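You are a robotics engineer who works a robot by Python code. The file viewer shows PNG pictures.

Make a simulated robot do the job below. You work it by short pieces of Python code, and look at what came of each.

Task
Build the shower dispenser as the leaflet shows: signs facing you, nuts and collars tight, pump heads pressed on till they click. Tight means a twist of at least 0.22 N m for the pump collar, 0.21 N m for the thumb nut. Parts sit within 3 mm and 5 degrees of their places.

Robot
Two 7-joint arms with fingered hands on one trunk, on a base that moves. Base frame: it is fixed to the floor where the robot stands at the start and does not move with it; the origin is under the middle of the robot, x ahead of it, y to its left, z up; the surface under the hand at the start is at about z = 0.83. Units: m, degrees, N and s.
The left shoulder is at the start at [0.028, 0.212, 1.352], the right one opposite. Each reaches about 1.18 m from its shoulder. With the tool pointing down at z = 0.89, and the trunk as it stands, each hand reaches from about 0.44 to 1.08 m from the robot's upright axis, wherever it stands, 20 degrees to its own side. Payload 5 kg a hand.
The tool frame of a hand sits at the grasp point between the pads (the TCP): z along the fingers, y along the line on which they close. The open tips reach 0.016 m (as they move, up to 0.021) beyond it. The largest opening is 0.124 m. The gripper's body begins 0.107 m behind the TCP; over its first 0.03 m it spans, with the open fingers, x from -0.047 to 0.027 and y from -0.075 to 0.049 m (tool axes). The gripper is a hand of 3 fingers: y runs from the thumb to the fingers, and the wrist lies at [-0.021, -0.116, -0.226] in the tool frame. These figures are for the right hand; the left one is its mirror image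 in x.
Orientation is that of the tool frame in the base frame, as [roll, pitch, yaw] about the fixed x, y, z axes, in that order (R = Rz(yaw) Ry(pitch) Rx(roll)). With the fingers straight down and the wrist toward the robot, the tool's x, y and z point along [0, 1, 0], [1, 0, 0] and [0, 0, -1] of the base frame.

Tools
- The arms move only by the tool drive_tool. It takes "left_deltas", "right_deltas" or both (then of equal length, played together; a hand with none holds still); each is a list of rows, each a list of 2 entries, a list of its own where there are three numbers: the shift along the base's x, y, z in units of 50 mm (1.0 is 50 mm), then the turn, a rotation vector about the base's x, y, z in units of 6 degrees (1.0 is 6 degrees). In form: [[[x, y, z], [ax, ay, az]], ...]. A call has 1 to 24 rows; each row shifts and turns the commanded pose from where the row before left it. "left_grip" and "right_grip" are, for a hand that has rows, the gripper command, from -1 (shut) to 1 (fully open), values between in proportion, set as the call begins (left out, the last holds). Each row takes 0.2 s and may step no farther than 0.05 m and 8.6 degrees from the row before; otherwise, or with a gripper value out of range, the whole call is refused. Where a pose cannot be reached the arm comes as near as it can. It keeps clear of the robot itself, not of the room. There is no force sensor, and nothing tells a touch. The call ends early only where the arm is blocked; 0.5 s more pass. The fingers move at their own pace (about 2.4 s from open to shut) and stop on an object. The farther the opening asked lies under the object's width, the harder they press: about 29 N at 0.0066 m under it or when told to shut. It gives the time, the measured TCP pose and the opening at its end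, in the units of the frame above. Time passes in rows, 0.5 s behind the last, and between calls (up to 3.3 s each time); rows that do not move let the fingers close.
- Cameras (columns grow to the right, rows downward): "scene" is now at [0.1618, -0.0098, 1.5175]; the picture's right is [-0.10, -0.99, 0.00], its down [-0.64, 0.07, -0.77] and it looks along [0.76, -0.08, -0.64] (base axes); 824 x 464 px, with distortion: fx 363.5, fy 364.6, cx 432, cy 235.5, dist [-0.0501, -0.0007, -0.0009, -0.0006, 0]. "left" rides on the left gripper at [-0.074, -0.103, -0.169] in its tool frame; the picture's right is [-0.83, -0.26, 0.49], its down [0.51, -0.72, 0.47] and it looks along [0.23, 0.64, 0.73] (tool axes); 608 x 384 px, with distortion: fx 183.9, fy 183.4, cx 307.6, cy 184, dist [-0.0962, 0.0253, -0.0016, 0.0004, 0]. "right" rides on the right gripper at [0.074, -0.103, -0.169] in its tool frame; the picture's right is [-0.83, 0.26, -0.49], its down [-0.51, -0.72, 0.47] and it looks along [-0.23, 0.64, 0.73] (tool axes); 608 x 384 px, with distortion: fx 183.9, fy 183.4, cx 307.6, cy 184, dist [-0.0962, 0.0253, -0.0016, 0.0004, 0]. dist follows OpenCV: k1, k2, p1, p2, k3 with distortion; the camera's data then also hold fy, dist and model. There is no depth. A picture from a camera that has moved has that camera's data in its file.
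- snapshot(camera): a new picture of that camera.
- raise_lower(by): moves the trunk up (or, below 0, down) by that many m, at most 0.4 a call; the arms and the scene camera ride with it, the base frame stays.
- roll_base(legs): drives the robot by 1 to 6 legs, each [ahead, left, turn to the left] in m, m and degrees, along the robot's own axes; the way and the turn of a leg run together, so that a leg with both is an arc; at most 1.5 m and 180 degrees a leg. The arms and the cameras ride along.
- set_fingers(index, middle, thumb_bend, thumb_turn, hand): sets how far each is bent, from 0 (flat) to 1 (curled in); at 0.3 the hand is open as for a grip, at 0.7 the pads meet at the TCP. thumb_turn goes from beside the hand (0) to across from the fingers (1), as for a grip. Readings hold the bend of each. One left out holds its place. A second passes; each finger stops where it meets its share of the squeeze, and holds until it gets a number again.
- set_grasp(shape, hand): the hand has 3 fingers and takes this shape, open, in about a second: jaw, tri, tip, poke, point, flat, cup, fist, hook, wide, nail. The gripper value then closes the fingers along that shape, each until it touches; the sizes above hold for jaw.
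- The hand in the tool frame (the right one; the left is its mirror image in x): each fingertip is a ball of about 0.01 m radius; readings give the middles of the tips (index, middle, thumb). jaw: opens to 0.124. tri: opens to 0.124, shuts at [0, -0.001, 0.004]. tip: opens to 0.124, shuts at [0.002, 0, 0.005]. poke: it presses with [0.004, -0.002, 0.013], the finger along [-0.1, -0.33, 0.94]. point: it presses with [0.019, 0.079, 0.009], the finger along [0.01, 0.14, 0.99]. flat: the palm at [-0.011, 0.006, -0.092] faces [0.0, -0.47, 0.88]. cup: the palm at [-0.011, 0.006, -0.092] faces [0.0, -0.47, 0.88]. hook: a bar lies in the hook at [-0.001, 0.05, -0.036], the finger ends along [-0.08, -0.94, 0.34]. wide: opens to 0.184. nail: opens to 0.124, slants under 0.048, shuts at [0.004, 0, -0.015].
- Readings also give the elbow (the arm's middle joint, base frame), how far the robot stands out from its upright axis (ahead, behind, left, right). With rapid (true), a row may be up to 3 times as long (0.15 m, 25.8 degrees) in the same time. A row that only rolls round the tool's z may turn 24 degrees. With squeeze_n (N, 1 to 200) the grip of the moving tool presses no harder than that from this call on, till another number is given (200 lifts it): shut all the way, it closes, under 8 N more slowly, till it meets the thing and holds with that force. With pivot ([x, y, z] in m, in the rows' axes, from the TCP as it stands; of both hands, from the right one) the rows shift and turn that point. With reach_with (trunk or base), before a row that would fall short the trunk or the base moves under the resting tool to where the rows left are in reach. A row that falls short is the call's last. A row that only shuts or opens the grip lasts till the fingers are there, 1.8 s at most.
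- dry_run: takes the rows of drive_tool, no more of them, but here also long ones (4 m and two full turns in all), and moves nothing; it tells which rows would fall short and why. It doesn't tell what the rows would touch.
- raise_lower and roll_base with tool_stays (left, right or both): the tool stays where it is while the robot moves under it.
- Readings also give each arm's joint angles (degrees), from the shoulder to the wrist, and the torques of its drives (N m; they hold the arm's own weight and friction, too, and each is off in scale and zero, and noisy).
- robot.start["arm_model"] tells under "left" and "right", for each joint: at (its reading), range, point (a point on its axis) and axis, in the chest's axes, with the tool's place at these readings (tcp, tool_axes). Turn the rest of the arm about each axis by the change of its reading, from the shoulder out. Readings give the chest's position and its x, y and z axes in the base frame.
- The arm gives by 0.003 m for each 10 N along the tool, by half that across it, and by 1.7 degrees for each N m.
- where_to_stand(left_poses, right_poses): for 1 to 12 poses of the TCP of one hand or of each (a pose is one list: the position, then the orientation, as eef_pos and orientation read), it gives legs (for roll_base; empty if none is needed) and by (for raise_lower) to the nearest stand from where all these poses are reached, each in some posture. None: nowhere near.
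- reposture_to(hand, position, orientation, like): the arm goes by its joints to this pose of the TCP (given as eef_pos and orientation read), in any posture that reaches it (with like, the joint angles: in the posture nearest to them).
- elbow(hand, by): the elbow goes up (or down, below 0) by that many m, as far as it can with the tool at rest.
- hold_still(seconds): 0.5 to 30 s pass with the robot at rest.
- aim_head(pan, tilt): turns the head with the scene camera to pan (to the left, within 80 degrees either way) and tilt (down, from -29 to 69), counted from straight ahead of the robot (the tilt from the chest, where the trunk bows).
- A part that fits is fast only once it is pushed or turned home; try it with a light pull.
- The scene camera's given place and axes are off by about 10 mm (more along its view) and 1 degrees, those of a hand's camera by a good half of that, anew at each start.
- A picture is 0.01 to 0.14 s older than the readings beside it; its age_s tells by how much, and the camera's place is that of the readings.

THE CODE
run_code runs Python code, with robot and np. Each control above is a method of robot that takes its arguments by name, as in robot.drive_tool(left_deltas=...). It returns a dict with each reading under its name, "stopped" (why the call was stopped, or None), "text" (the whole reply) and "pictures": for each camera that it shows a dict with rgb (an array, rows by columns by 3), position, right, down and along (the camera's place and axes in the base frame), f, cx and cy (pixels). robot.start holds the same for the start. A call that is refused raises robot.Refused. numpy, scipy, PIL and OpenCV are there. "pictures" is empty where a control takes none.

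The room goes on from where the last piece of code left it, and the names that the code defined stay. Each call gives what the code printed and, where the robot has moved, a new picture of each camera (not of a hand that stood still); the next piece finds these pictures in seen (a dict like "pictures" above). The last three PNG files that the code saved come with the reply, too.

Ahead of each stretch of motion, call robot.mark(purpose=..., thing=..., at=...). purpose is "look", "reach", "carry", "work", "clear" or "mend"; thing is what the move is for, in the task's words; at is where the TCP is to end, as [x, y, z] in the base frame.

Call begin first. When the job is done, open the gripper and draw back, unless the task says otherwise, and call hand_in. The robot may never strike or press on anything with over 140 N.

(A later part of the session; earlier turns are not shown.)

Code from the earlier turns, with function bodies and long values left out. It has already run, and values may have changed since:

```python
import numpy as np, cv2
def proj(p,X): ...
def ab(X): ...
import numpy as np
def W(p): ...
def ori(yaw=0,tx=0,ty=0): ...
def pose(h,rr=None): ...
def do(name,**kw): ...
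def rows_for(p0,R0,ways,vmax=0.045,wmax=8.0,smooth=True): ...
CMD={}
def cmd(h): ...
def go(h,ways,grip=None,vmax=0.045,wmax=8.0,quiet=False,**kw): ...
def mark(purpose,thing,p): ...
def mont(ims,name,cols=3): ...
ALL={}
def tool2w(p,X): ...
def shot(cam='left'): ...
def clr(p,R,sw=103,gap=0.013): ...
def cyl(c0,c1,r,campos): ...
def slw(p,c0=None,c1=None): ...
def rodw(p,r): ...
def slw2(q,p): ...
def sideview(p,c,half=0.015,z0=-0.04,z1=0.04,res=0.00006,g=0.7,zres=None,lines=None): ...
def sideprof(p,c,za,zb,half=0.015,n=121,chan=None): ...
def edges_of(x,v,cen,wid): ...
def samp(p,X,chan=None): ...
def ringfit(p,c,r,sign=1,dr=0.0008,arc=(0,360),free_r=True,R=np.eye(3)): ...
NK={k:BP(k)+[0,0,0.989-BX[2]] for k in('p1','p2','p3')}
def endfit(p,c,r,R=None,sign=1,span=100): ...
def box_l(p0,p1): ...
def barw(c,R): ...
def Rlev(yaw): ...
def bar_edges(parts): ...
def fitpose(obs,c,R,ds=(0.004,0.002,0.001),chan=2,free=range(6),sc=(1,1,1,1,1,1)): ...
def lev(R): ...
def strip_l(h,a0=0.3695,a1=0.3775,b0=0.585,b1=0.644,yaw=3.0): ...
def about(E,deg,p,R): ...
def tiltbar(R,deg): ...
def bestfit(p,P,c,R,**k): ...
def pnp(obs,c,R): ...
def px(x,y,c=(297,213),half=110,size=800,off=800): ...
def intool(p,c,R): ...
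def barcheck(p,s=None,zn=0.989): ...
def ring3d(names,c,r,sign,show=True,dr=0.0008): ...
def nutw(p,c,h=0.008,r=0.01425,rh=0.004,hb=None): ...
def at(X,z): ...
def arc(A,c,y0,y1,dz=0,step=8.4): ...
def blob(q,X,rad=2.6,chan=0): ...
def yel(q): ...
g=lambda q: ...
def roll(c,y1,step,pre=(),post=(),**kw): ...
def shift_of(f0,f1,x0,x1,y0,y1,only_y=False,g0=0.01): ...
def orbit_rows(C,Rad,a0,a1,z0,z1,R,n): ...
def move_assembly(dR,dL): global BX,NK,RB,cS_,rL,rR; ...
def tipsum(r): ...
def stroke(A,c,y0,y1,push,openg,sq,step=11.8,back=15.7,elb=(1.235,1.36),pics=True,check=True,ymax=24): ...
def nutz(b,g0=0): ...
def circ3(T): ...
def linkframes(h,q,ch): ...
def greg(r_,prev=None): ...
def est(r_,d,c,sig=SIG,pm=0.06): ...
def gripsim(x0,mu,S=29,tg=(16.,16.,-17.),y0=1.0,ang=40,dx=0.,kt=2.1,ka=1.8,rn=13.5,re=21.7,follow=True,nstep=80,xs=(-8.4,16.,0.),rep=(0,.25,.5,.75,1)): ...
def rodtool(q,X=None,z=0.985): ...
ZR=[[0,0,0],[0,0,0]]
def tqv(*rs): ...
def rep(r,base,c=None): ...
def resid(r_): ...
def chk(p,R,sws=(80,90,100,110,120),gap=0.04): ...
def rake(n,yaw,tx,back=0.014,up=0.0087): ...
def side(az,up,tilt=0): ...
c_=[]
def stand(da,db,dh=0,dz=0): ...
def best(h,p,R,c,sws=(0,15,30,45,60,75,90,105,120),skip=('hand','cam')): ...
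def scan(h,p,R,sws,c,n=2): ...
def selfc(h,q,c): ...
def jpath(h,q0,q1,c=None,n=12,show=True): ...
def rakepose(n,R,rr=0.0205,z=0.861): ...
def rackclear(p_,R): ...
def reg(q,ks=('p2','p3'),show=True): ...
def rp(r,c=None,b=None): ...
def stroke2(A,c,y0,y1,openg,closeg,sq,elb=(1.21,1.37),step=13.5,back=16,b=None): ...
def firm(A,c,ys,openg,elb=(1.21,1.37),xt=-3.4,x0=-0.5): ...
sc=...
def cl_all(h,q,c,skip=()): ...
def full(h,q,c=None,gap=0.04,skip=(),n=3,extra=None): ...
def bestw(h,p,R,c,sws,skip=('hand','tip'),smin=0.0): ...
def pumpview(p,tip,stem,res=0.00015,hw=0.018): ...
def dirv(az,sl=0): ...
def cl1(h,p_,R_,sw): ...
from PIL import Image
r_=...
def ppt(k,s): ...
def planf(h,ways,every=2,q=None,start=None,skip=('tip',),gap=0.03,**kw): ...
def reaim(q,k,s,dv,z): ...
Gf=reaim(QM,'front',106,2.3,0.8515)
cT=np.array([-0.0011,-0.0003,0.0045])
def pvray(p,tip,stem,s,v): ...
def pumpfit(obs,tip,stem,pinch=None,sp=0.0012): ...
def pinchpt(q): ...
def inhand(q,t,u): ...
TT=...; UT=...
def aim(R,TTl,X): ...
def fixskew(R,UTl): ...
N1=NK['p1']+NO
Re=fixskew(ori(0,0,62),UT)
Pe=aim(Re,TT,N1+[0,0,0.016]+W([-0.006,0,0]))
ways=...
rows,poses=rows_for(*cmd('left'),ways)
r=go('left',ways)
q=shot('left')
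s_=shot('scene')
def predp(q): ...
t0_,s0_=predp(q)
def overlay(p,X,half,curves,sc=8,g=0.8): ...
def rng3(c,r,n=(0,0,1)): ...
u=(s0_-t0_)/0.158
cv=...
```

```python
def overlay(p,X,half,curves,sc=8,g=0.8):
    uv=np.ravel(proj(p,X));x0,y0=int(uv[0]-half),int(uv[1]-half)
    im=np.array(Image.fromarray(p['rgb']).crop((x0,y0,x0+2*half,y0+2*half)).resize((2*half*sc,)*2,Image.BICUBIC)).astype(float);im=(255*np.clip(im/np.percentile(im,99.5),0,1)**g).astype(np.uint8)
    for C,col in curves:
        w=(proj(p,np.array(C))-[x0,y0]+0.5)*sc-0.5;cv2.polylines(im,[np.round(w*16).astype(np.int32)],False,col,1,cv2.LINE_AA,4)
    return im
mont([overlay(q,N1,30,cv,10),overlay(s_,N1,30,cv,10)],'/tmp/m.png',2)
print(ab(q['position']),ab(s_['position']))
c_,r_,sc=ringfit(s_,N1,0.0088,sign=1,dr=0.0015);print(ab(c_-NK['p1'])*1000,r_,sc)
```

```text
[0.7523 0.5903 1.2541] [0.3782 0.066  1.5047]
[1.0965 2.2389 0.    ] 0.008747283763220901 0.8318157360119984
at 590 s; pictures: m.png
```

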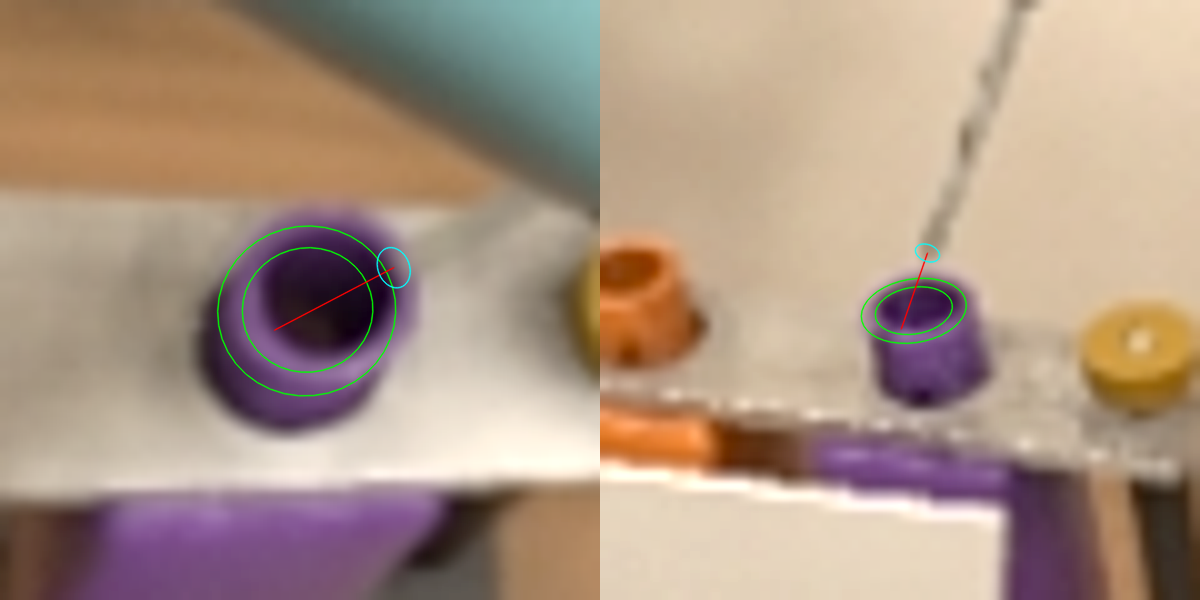

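```python
N1=NK['p1']+W([-0.0003,0.002,0])
cP=(q['tips'][0]+q['tips'][2])/2;print(cP)
def hp(N,da,h,ty,db=0,tx=None):
    "pinch da mm left of the neck's axis and h mm above its top"
    R=ori(0,3.4 if tx is None else tx,ty);return (N+W([da/1000,db/1000,h/1000])-R@cP,R)
e_=ab(pose('left')[0]-cmd('left')[0]);print(e_)
u=Re@UT;X=N1+W([-0.0015,0,0])
wa=[(aim(Re,TT,X+u*0.004),Re,2),(aim(Re,TT,X-u*0.010),Re,2)]
print(ab(wa[-1][0]+Re@cP-N1)*1000)
wb=[hp(N1,-30,88,57)+(2,),hp(N1,-18,88,53)+(2,)]
planf('left',wa+wb)
mark('work','pump',wb[-1][0])
r=go('left',wa+wb);print(r['left_finger_gap'],tipsum(r)[1].round(1).tolist(),est(r,resid(r),cP))
q=shot('left');s_=shot('scene');Pn=pinchpt(q);tp=N1+W([0.006,0,0]);tp[2]=Pn[2]-np.sqrt(0.1064**2-np.sum((Pn-tp)[:2]**2));t0_=tp;s0_=tp+(Pn-tp)/0.1064*0.158
mont([pumpview(p_,t0_,s0_,hw=0.03) for p_ in (q,s_)],'/tmp/m.png',1)
```

```text
[-0.0014 -0.002   0.0046]
[-0.0008 -0.0005  0.0013]
[-41.1101  -0.0083  88.1562]
0 [0.646 0.69  1.097] [-0.  3. 62.] sw 84 j5 34 [(0.049, 'leaflet', 'fore'), (0.055, 'leaflet', 'neck')]
2 [0.649 0.691 1.084] [ 0.  3. 62.] sw 84 j5 33 [(0.039, 'leaflet', 'fore'), (0.043, 'leaflet', 'neck')]
4 [0.658 0.691 1.078] [-0.  3. 60.] sw 85 j5 35 [(0.042, 'leaflet', 'fore'), (0.046, 'leaflet', 'neck')]
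6 [0.669 0.692 1.078] [ 0.  3. 55.] sw 86 j5 40 [(0.056, 'leaflet', 'fore'), (0.062, 'leaflet', 'neck')]
7 [0.675 0.692 1.078] [ 0.  3. 53.] sw 86 j5 42 [(0.063, 'back', 'hand'), (0.063, 'leaflet', 'fore')]
rows 8 worst (0.034, 'leaflet', 'fore')
t 591.9 stop None | left tcp [0.6746 0.6904 1.0778] ori [ 0.2  3.7 53.2] gap 0.007 sw 87 q [ 81.4  59.5 -76.   83.9 122.3 -36.1  16.9] tq [36.3, 7.54, 21.62, 3.32, 0.72, 0.7, 0.3] (0.06, 'leaflet', 'fore')
   err mm [-0.7 -1.1 -0.7] deg [ 0.33 -0.16  0.25]
0.007 [[-3.0, 13.1, 5.0], [12.9, -3.6, -69.2], [0.2, -17.2, 4.1]] F tool [-2.   6.6 10. ] Mz cw 0.06 +-0.09 chi 103.8
at 592 s; pictures: scene, left, m.png
```

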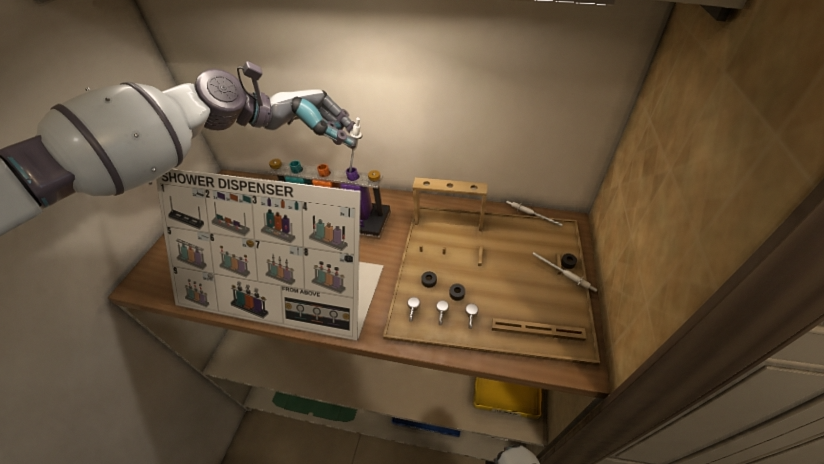

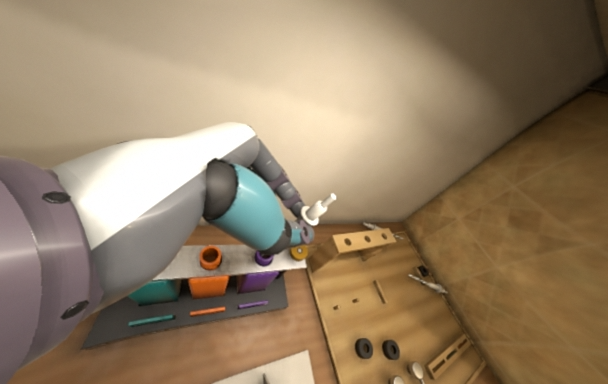

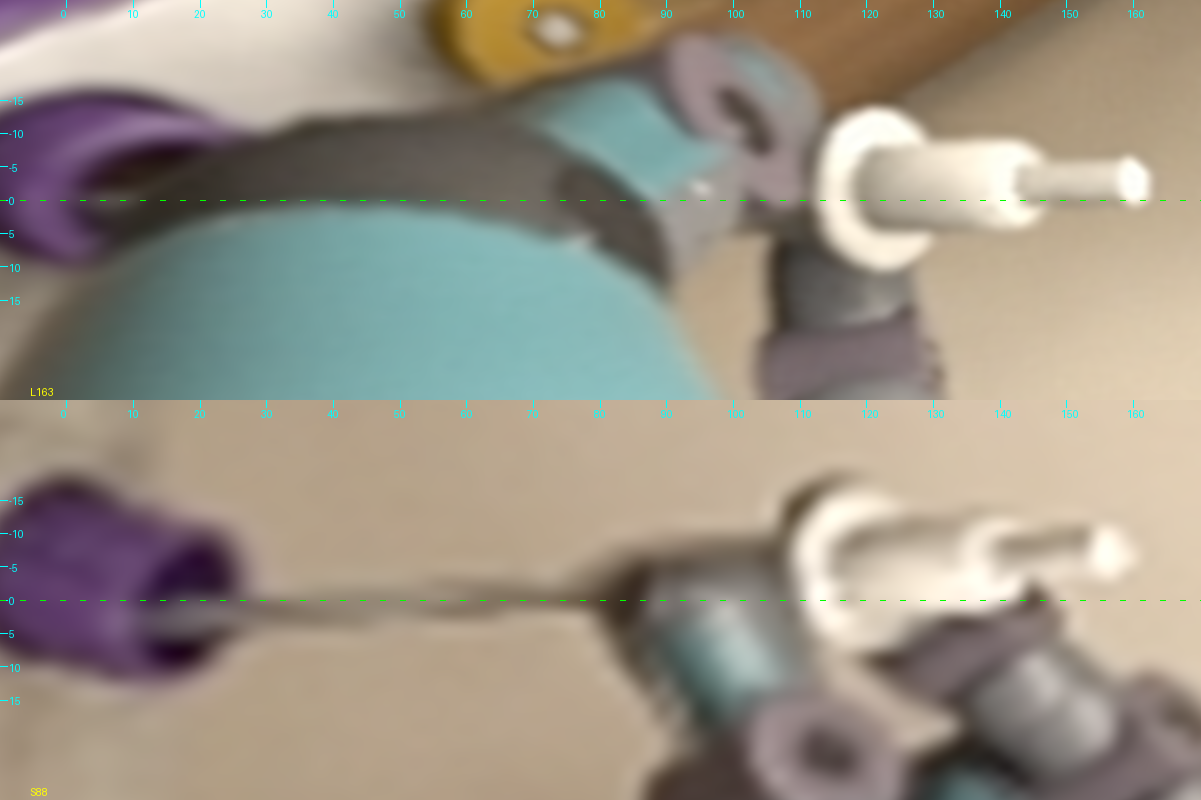

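```python
obs=[(q,158,160,-2.6,.5),(q,119.6,121.7,-1.8,.5),(s_,158,156.3,-7.2,1.2),(s_,119.6,118,-4,1.2),(s_,20,20,3.2,1.2)]
for pin in (None,pinchpt(q)):
    t,u,cs=pumpfit(obs,t0_,s0_,pin,sp=0.003);print(ab(t-N1).round(4),ab(u).round(3),cs);inhand(q,t,u)
q0,s0=ALL['L162'],ALL['S87'];ta,sa=predp(q0)
t,u,cs=pumpfit([(q0,158,158.5,-0.3,.5),(q0,119.6,121,-0.3,.5),(s0,158,157.3,-0.8,1.2),(s0,119.6,118.5,-1,1.2),(s0,0,-1,-0.5,1.2)],ta,sa,pinchpt(q0),sp=0.003);print(cs);inhand(q0,t,u)
T=q['tips'];cv=[(rng3(tool2w(q,T[i]),0.008,tool2w(q,T[i])-s_['position']),(0,255,0)) for i in(0,2)]
mont([overlay(q,pinchpt(q),40,[],8),overlay(s_,pinchpt(q),26,cv,12)],'/tmp/m.png',2)
```

```text
[ 0.0106 -0.0006 -0.0171] [-0.291  0.006  0.957] 0.8
tip in tool [98.3  5.2 44.2] pinch s 107.4 axis-pinch [-1.1  0.9  3. ] pitch 20.0 skew 3.4
[ 0.0106 -0.0007 -0.0169] [-0.291  0.006  0.957] 2.0
tip in tool [98.2  5.1 44. ] pinch s 107.3 axis-pinch [-1.1  0.8  2.9] pitch 20.0 skew 3.4
3.8
tip in tool [104.4   2.7  12.2] pinch s 106.2 axis-pinch [-0.1 -0.1  1.5] pitch 3.3 skew 2.6
at 592 s; pictures: m.png
```

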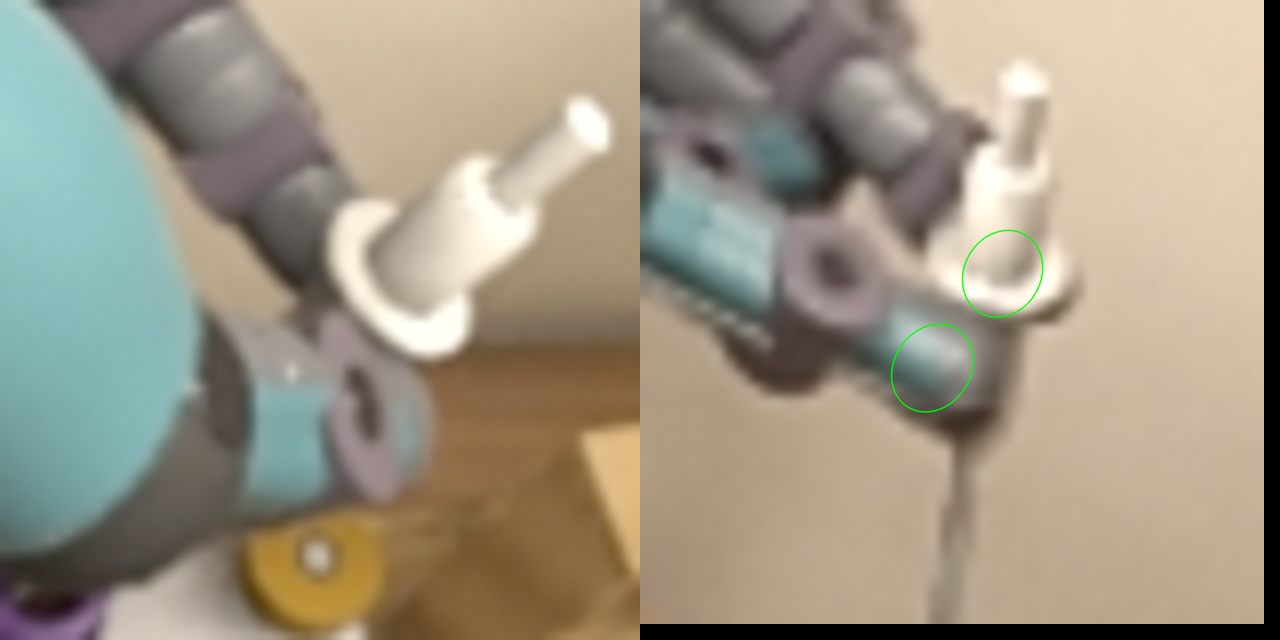

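```python
wb=[hp(N1,-10.5,66,52.5)+(2,),hp(N1,-4,46,50)+(2,)]
planf('left',wb,every=1)
planf('left',wb+[hp(N1,1,30,46)+(2,),hp(N1,3,18,44)+(2,)],every=2)
r=go('left',wb);print(r['left_finger_gap'],tipsum(r)[1].round(1).tolist())
q=shot('left');s_=shot('scene');Pn=pinchpt(q);u=W([-0.25,0,0.968]);t0_=Pn+W([-0.003,0,0])-u*0.1073;s0_=t0_+u*0.158
mont([pumpview(p_,t0_,s0_,hw=0.03) for p_ in (q,s_)],'/tmp/m.png',1)
```

```text
0 [0.679 0.692 1.068] [ 0.  3. 53.] sw 87 j5 41 [(0.054, 'leaflet', 'fore'), (0.06, 'leaflet', 'neck')]
1 [0.683 0.692 1.057] [ 0.  3. 53.] sw 87 j5 41 [(0.047, 'leaflet', 'fore'), (0.051, 'leaflet', 'neck')]
2 [0.686 0.692 1.047] [-0.  3. 51.] sw 87 j5 41 [(0.042, 'leaflet', 'fore'), (0.046, 'leaflet', 'neck')]
3 [0.689 0.692 1.037] [ 0.  3. 50.] sw 88 j5 42 [(0.038, 'leaflet', 'fore'), (0.041, 'leaflet', 'neck')]
rows 4 worst (0.038, 'leaflet', 'fore')
0 [0.679 0.692 1.068] [ 0.  3. 53.] sw 87 j5 41 [(0.054, 'leaflet', 'fore'), (0.06, 'leaflet', 'neck')]
2 [0.686 0.692 1.047] [-0.  3. 51.] sw 87 j5 41 [(0.042, 'leaflet', 'fore'), (0.046, 'leaflet', 'neck')]
4 [0.692 0.692 1.029] [ 0.  3. 48.] sw 88 j5 44 [(0.038, 'leaflet', 'fore'), (0.041, 'leaflet', 'neck')]
6 [0.695 0.692 1.015] [ 0.  3. 45.] sw 89 j5 48 [(0.035, 'leaflet', 'fore'), (0.038, 'leaflet', 'neck')]
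7 [0.696 0.692 1.009] [ 0.  3. 44.] sw 90 j5 49 [(0.033, 'leaflet', 'fore'), (0.036, 'leaflet', 'neck')]
rows 8 worst (0.033, 'leaflet', 'fore')
t 593.2 stop None | left tcp [0.6892 0.6907 1.0357] ori [ 0.4  3.7 50.1] gap 0.007 sw 87 q [ 78.7  58.7 -75.6  81.6 120.9 -35.9  13.7] tq [35.76, 8.91, 21.94, 3.44, 0.76, 0.53, 0.22] (0.035, 'leaflet', 'fore')
   err mm [-0.1 -0.8 -1. ] deg [ 0.32 -0.15  0.36]
0.007 [[-3.0, 13.1, 5.0], [12.9, -3.6, -69.2], [0.2, -17.2, 4.1]]
at 593 s; pictures: scene, left, m.png
```

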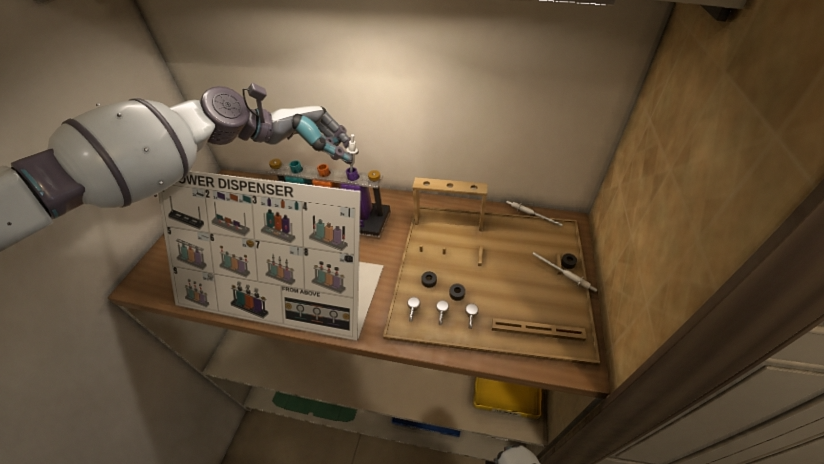

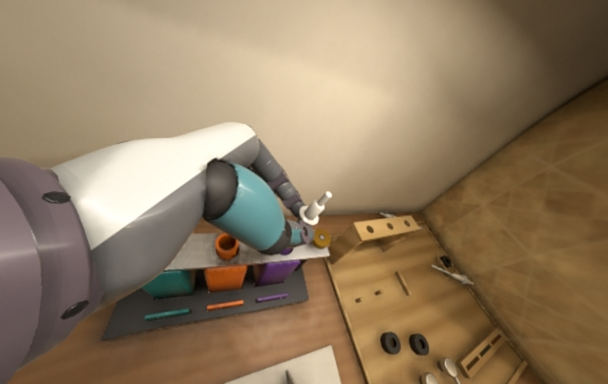

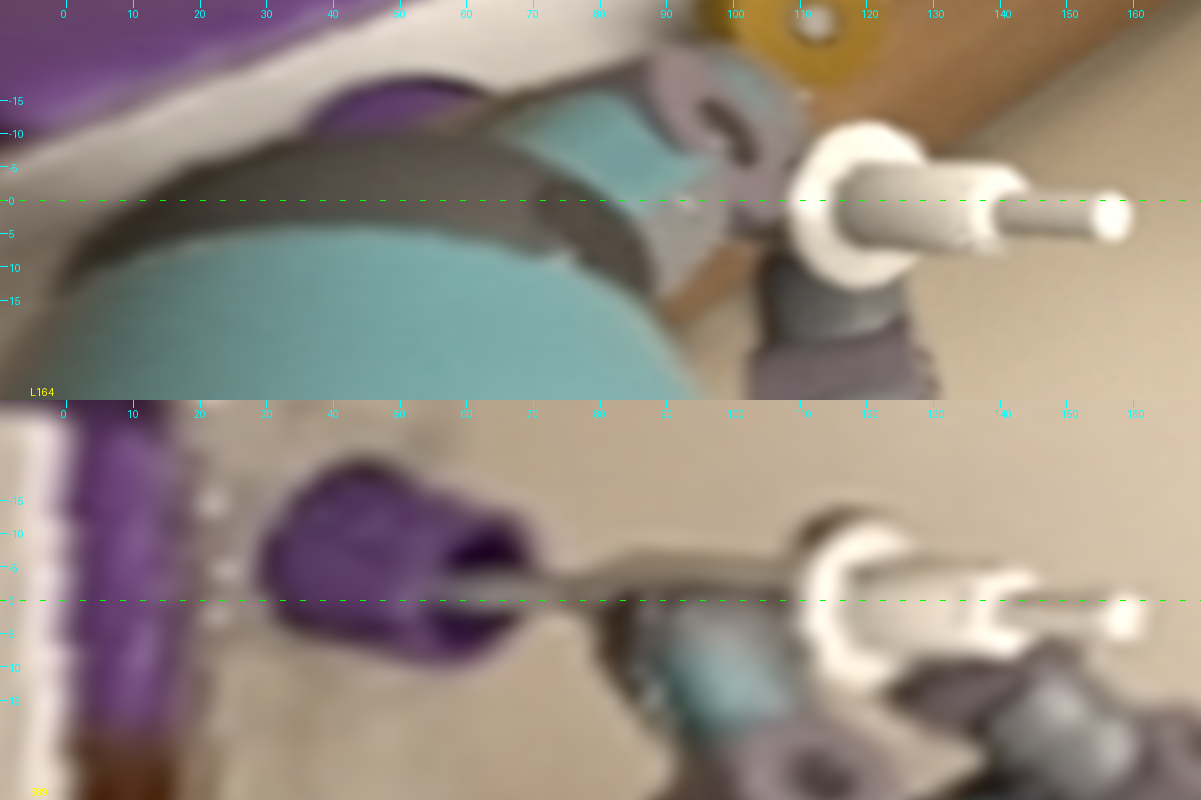

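```python
wb=[hp(N1,0.5,32,46.5)+(2,),hp(N1,3,17,44)+(2,)]
r=go('left',wb);print(r['left_finger_gap'],tipsum(r)[1].round(1).tolist())
q=shot('left');s_=shot('scene');Pn=pinchpt(q);u=W([-0.1,0,0.995]);t0_=Pn+W([-0.003,0,0])-u*0.1073;s0_=t0_+u*0.158
mont([pumpview(p_,t0_,s0_,hw=0.03) for p_ in (q,s_)],'/tmp/m.png',1)
```

```text
t 594.5 stop None | left tcp [0.6955 0.6896 1.0062] ori [ 0.4  3.9 44.1] gap 0.007 sw 90 q [ 80.8  58.4 -79.8  81.6 114.6 -34.8  16.1] tq [37.26, 8.36, 21.01, 3.78, 0.52, 0.81, 0.34] (0.031, 'leaflet', 'fore')
   err mm [-0.5 -2.  -2. ] deg [ 0.48 -0.13  0.45]
0.007 [[-3.0, 13.1, 5.0], [12.9, -3.6, -69.2], [0.2, -17.2, 4.1]]
at 595 s; pictures: scene, left, m.png
```

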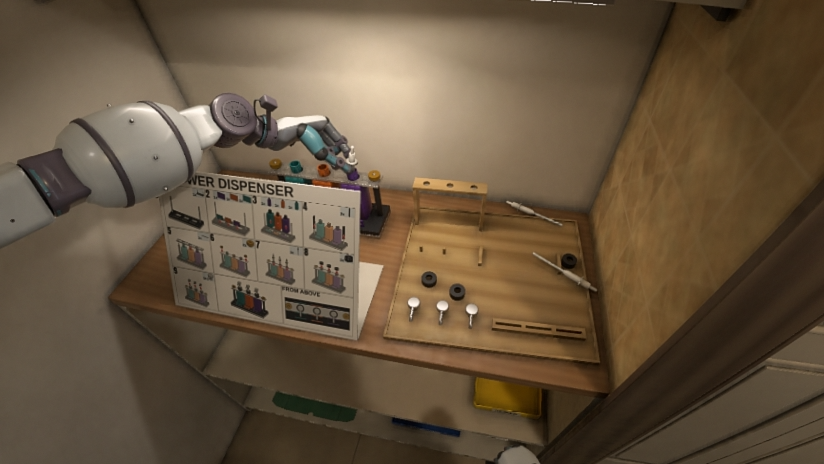

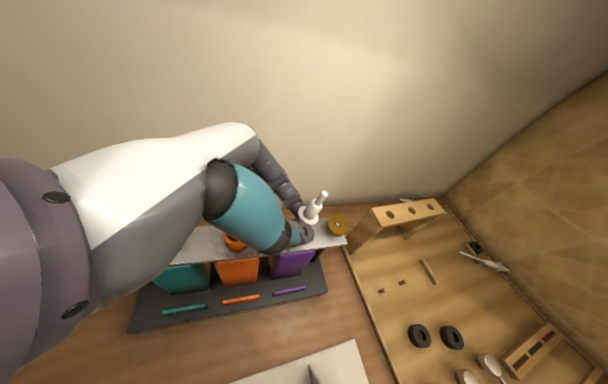

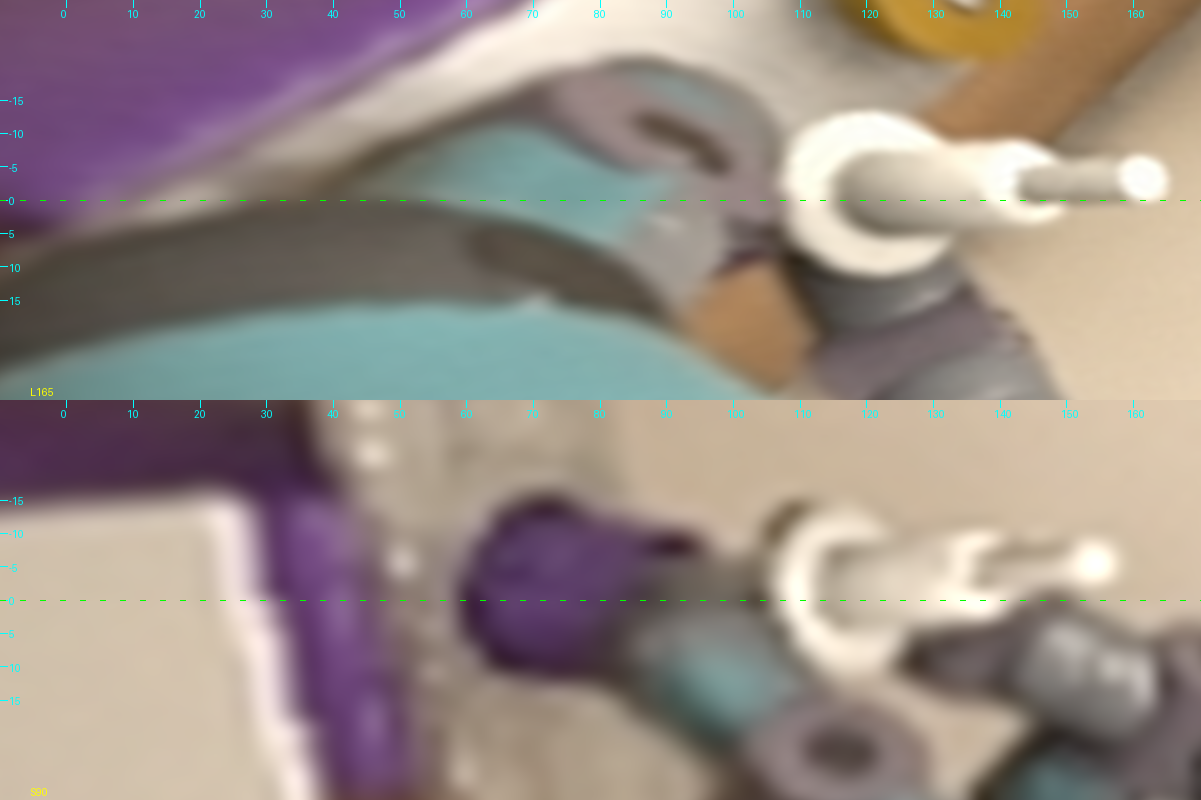

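```python
mark('clear','pump',wb[-1][0])
r=do('drive_tool',left_deltas=[ZR],left_grip=-0.5);print(r['clock'],r['left_finger_gap'],tipsum(r)[1].round(1).tolist())
q=shot('left');s_=shot('scene');t0_=N1+[0,0,-0.1185];s0_=t0_+[0,0,0.158]
mont([pumpview(p_,t0_,s0_,hw=0.03) for p_ in (s_,)]+[overlay(q,N1,40,[],8)],'/tmp/m.png',1)
```

```text
596.5 0.0302 [[-1.8, 24.5, 6.8], [13.3, -2.5, -59.5], [-0.5, -25.8, 3.0]]
at 597 s; pictures: scene, left, m.png
```

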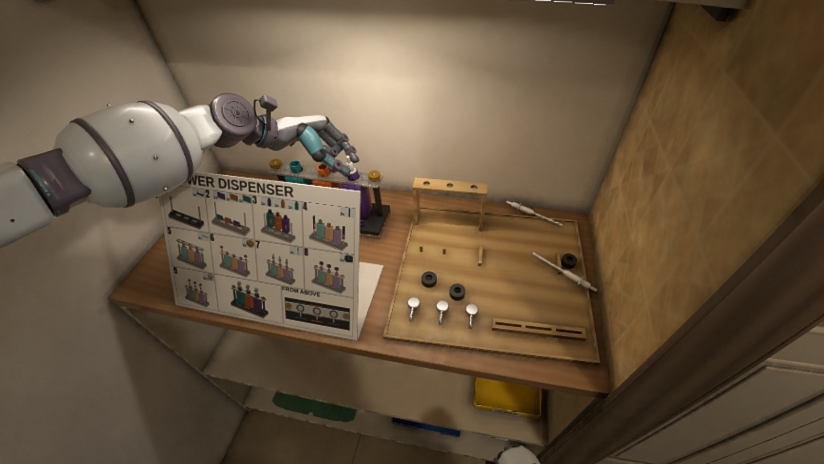

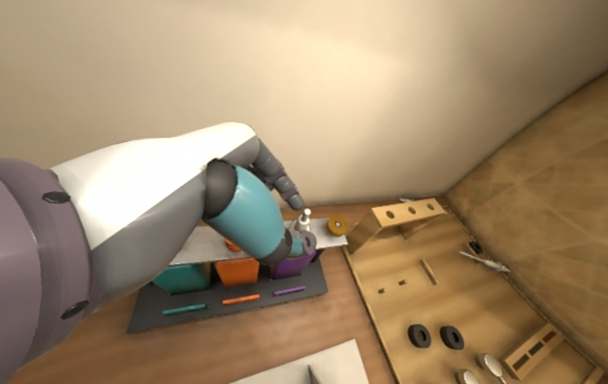

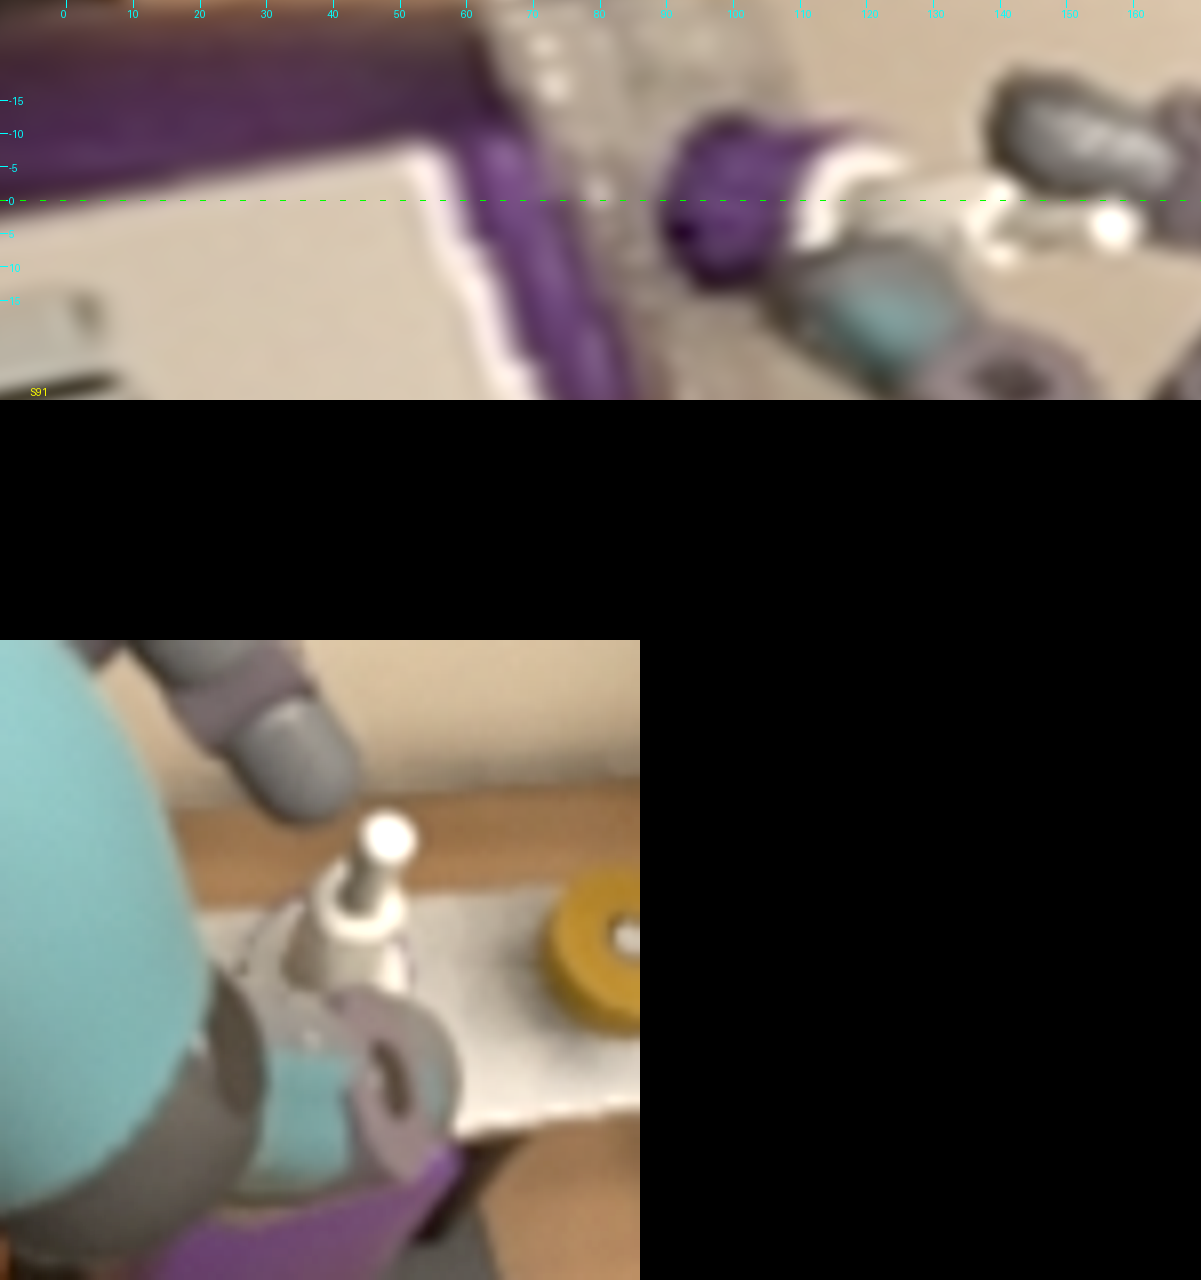

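```python
dF=Gf-ppt('front',106);tF,sF=ppt('front',0)+dF,ppt('front',158)+dF
mont([pumpview(ALL[n],tF,sF) for n in ('L158','L159','L161')]+[pumpview(s_,tF,sF)],'/tmp/m.png',1)
Rf=ori(-27,-1.5,6);Pf=at(Gf,0.8515)-Rf@cT
pc,Rc=cmd('left')
ways=[(pc+W([0.003,0,0.05]),Rc,2),(W([0.56,0.65,1.065]),ori(-4,1,36)),(W([0.30,0.60,0.99]),ori(-20,0,12)),(Pf+W([0.008,0,0.035]),Rf),(Pf+W([0.001,0,0.008]),Rf,2),(Pf,Rf,2)]
qq=planf('left',ways,every=2)
```

```text
0 [0.697 0.692 1.033] [ 0.  3. 44.] sw 89 j5 50 [(0.051, 'leaflet', 'fore'), (0.058, 'leaflet', 'neck')]
2 [0.664 0.681 1.06 ] [-1.  3. 42.] sw 90 j4 56 [(0.074, 'back', 'hand'), (0.079, 'leaflet', 'fore')]
4 [0.595 0.66  1.063] [-3.  2. 38.] sw 91 j4 48 [(0.08, 'upshelf', 'drum'), (0.085, 'leaflet', 'cuff')]
6 [0.523 0.643 1.054] [-6.  0. 33.] sw 92 j4 42 [(0.076, 'leaflet', 'cuff'), (0.077, 'leaflet', 'hand')]
8 [0.449 0.629 1.033] [-11.  -0.  26.] sw 92 j4 40 [(0.068, 'leaflet', 'cuff'), (0.08, 'leaflet', 'hand')]
10 [0.374 0.614 1.011] [-15.  -0.  19.] sw 92 j4 39 [(0.076, 'leaflet', 'fore'), (0.092, 'upshelf', 'drum')]
12 [0.3  0.6  0.99] [-20.   0.  12.] sw 92 j4 41 [(0.074, 'leaflet', 'fore'), (0.095, 'upshelf', 'fore')]
14 [0.236 0.59  0.94 ] [-23.  -1.   9.] sw 91 j2 44 [(0.06, 'leaflet', 'fore'), (0.092, 'rightwall', 'hand')]
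16 [0.172 0.579 0.891] [-27.  -1.   6.] sw 90 j2 36 [(0.022, 'rightwall', 'hand'), (0.047, 'rightwall', 'cam')]
18 [0.165 0.579 0.864] [-27.  -1.   6.] sw 90 j2 35 [(0.015, 'rightwall', 'hand'), (0.04, 'rightwall', 'cam')]
20 [0.164 0.579 0.856] [-27.  -1.   6.] sw 90 j2 35 [(0.014, 'rightwall', 'hand'), (0.039, 'rightwall', 'cam')]
rows 21 worst (0.014, 'rightwall', 'hand')
at 597 s; pictures: m.png
```

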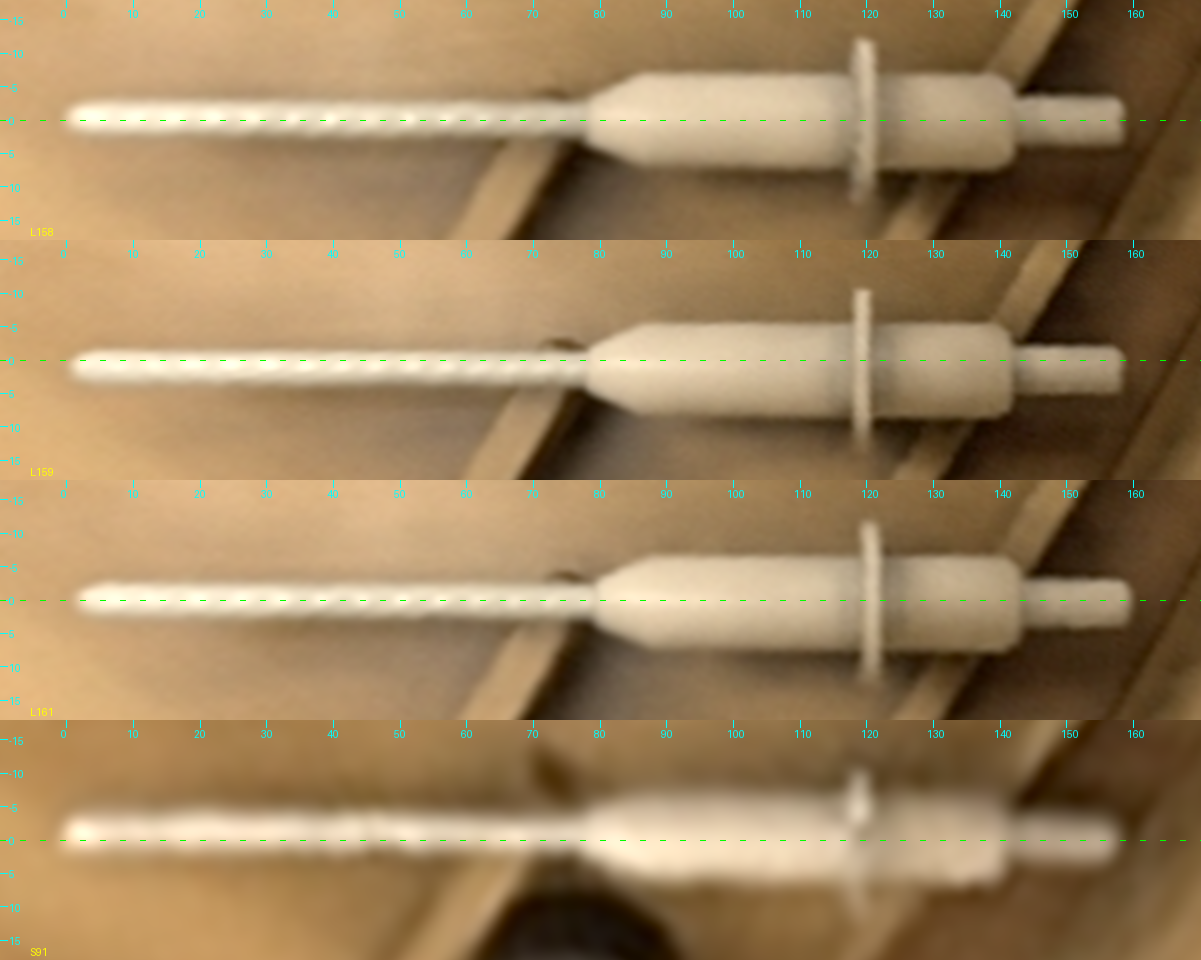

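```python
Rf=ori(-28,-1.5,2);Pf=at(Gf,0.8503)+W([0.0006,0.0003,0])-Rf@cT
ways=[(pc+W([0.003,0,0.05]),Rc,2),(W([0.56,0.65,1.065]),ori(-4,1,36)),(W([0.30,0.60,0.99]),ori(-20,0,12)),(Pf+W([0.010,0,0.035]),Rf),(Pf+W([0.001,0,0.008]),Rf,2),(Pf,Rf,2)]
qq=planf('left',ways,every=30)
mark('reach','pump',Pf)
r=go('left',ways,grip=-0.53)
q=shot('left');print('balls',ab(tool2w(q,r['left_fingertips'][0])).round(4),ab(tool2w(q,r['left_fingertips'][2])).round(4),est(r,resid(r),cT))
Image.fromarray(pumpview(q,tF,sF,hw=0.03)).save('/tmp/m.png')
```

```text
0 [0.697 0.692 1.033] [ 0.  3. 44.] sw 89 j5 50 [(0.051, 'leaflet', 'fore'), (0.058, 'leaflet', 'neck')]
20 [0.164 0.579 0.855] [-28.  -1.   2.] sw 91 j2 33 [(0.008, 'rightwall', 'hand'), (0.03, 'rightwall', 'cam')]
rows 21 worst (0.008, 'rightwall', 'hand')
t 601.1 stop None | left tcp [0.1635 0.5773 0.8555] ori [-27.4  -1.6   2. ] gap 0.0328 sw 91 q [  86.8   10.4 -103.4   89.8   36.2  -53.3   70.5] tq [41.95, -5.1, 20.35, 4.98, -0.92, 0.14, 0.47] (0.018, 'rightwall', 'tip')
   err mm [-0.9 -2.1  0.7] deg [-0.09 -0.05  0.56]
balls [0.1485 0.5996 0.8515] [0.1733 0.556  0.8513] F tool [ 0.4 -1.3 -2.3] Mz cw -0.10 +-0.08 chi 4.2
at 601 s; pictures: scene, left, m.png
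```

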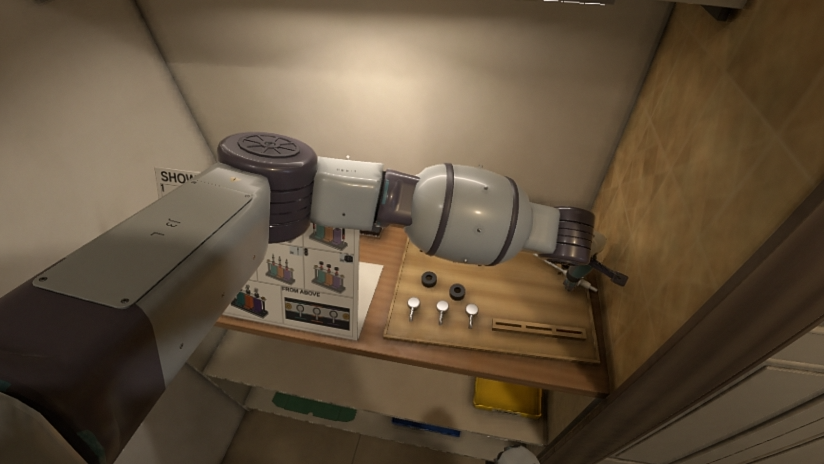

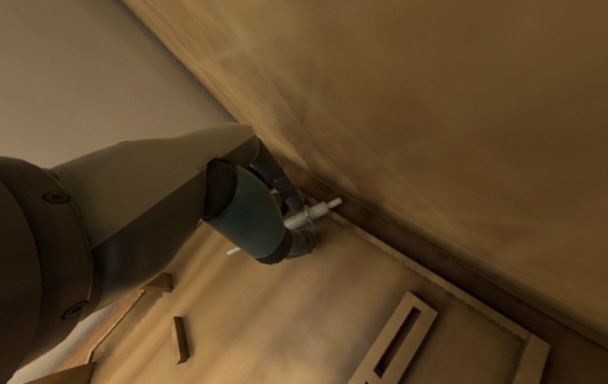

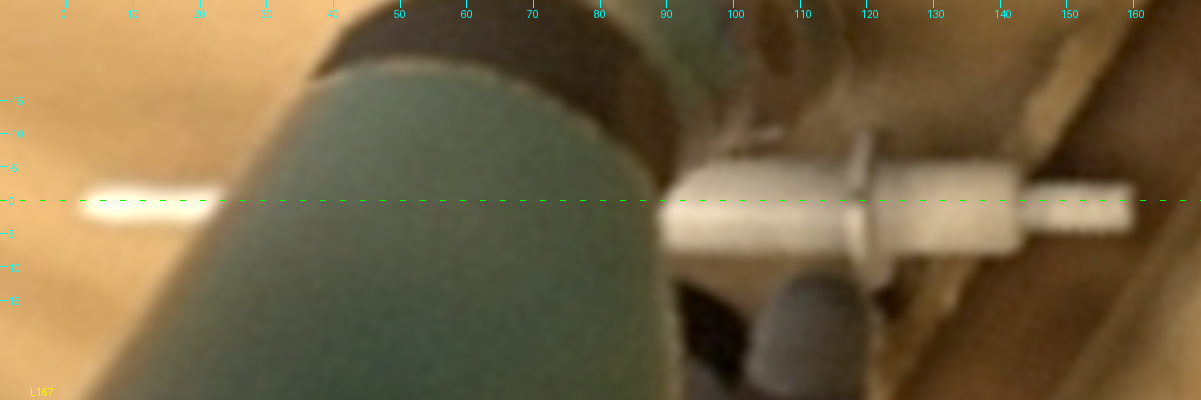

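```python
def mkin(pitch,skew,s=0.1065):
    d=np.array([np.cos(np.radians(pitch))*np.cos(np.radians(skew)),np.sin(np.radians(skew)),np.sin(np.radians(pitch))*np.cos(np.radians(skew))]);return cP+np.array([0,0,0.001])+d*s,-d
TT,UT=mkin(-5.5,3)
N2=NK['p2']+W([0.0005,0.0015,0])
Re=fixskew(ori(0,0,66),UT);Pe=aim(Re,TT,N2+W([-0.009,0,0.018]))
P1=Pf+W([0.001,0.0005,-0.001])
ways=[(P1+[0,0,0.006],Rf,1),(P1+W([0.003,0,0.018]),Rf,1),(W([0.215,0.59,0.96]),ori(-20,0,8)),(W([0.36,0.615,1.045]),ori(-7,0,28)),(Pe+W([-0.06,-0.03,0.022]),ori(0,1,58)),(Pe,Re,3)]
qq=planf('left',ways,every=3,start=(P1,Rf))
rows,poses=rows_for(P1,Rf,ways);print([ab(p_+R_@TT).round(3).tolist() for p_,R_ in poses])
```

```text
0 [0.165 0.58  0.86 ] [-28.  -1.   2.] sw 91 j2 34 [(0.009, 'rightwall', 'hand'), (0.031, 'rightwall', 'cam')]
3 [0.199 0.587 0.931] [-23.  -1.   6.] sw 90 j2 39 [(0.051, 'rightwall', 'hand'), (0.064, 'rightwall', 'cam')]
6 [0.288 0.602 1.002] [-13.  -1.  18.] sw 88 j4 40 [(0.071, 'leaflet', 'fore'), (0.102, 'upshelf', 'fore')]
9 [0.401 0.622 1.056] [-6. -0. 32.] sw 88 j4 37 [(0.078, 'upshelf', 'drum'), (0.089, 'leaflet', 'cuff')]
12 [0.523 0.642 1.089] [-3.  0. 45.] sw 90 j4 42 [(0.076, 'leaflet', 'hand'), (0.078, 'leaflet', 'cuff')]
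15 [0.646 0.663 1.123] [ 0.  1. 58.] sw 85 j5 41 [(0.06, 'upshelf', 'cam'), (0.076, 'upshelf', 'drum')]
18 [0.706 0.693 1.101] [-0.  3. 66.] sw 82 j5 26 [(0.04, 'leaflet', 'fore'), (0.045, 'leaflet', 'neck')]
rows 19 worst (0.009, 'rightwall', 'hand')
[[0.256, 0.632, 0.861], [0.259, 0.632, 0.873], [0.277, 0.631, 0.899], [0.294, 0.63, 0.924], [0.312, 0.629, 0.95], [0.349, 0.629, 0.962], [0.385, 0.63, 0.975], [0.419, 0.63, 0.987], [0.453, 0.63, 1.0], [0.491, 0.635, 1.004], [0.528, 0.64, 1.009], [0.564, 0.645, 1.013], [0.6, 0.649, 1.019], [0.635, 0.654, 1.024], [0.67, 0.659, 1.03], [0.705, 0.665, 1.036], [0.721, 0.673, 1.026], [0.737, 0.682, 1.017], [0.753, 0.69, 1.007]]
at 601 s; pictures: none, as the robot has not moved
```

```python
Re=fixskew(ori(0,0,64),UT);Pe=aim(Re,TT,N2+W([-0.010,0,0.016]))
ways[-2:]=[(Pe+W([-0.06,-0.03,0.024]),ori(0,1,57)),(Pe,Re,3)]
r=do('drive_tool',left_deltas=[[((P1-Pf)/0.05).tolist(),[0,0,0]],ZR,ZR,ZR],left_grip=-1,squeeze_n=5);CMD['left']=type(CMD['left'])((P1,Rf))
T=tipsum(r)[1];print(r['clock'],r['left_finger_gap'],T.round(1).tolist(),pose('left')[0][2])
assert 28<T[0,1]-T[2,1]<33.5
mark('carry','pump',Pe)
r=go('left',ways);print(r['left_finger_gap'],tipsum(r)[1].round(1).tolist())
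q=shot('left');s_=shot('scene');t0_,s0_=predp(q)
mont([pumpview(p_,t0_,s0_,hw=0.03) for p_ in (q,s_)],'/tmp/m.png',1)
reg(q,('p2','p3'))
```

```text
602.3 0.011 [[-2.1, 15.9, 6.1], [12.5, -4.4, -56.8], [0.7, -17.1, 4.2]] 0.8552
t 607.5 stop None | left tcp [0.701  0.6935 1.0961] ori [ 0.5  3.8 64.1] gap 0.0063 sw 82 q [ 73.   59.2 -64.9  79.3 134.6 -40.    8.7] tq [35.84, 12.33, 21.14, 4.74, 0.95, 0.23, 0.18] (0.041, 'leaflet', 'fore')
   err mm [-0.5  1.  -0.8] deg [ 0.27 -0.06  0.48]
0.0063 [[-3.0, 12.2, 6.0], [11.7, -4.6, -69.1], [-1.2, -15.9, 4.1]]
   p2 [-0.1  1.1  0. ] 8.8 0.94
   p3 [1.6 0.3 0. ] 9.2 0.01
at 608 s; pictures: scene, left, m.png
```

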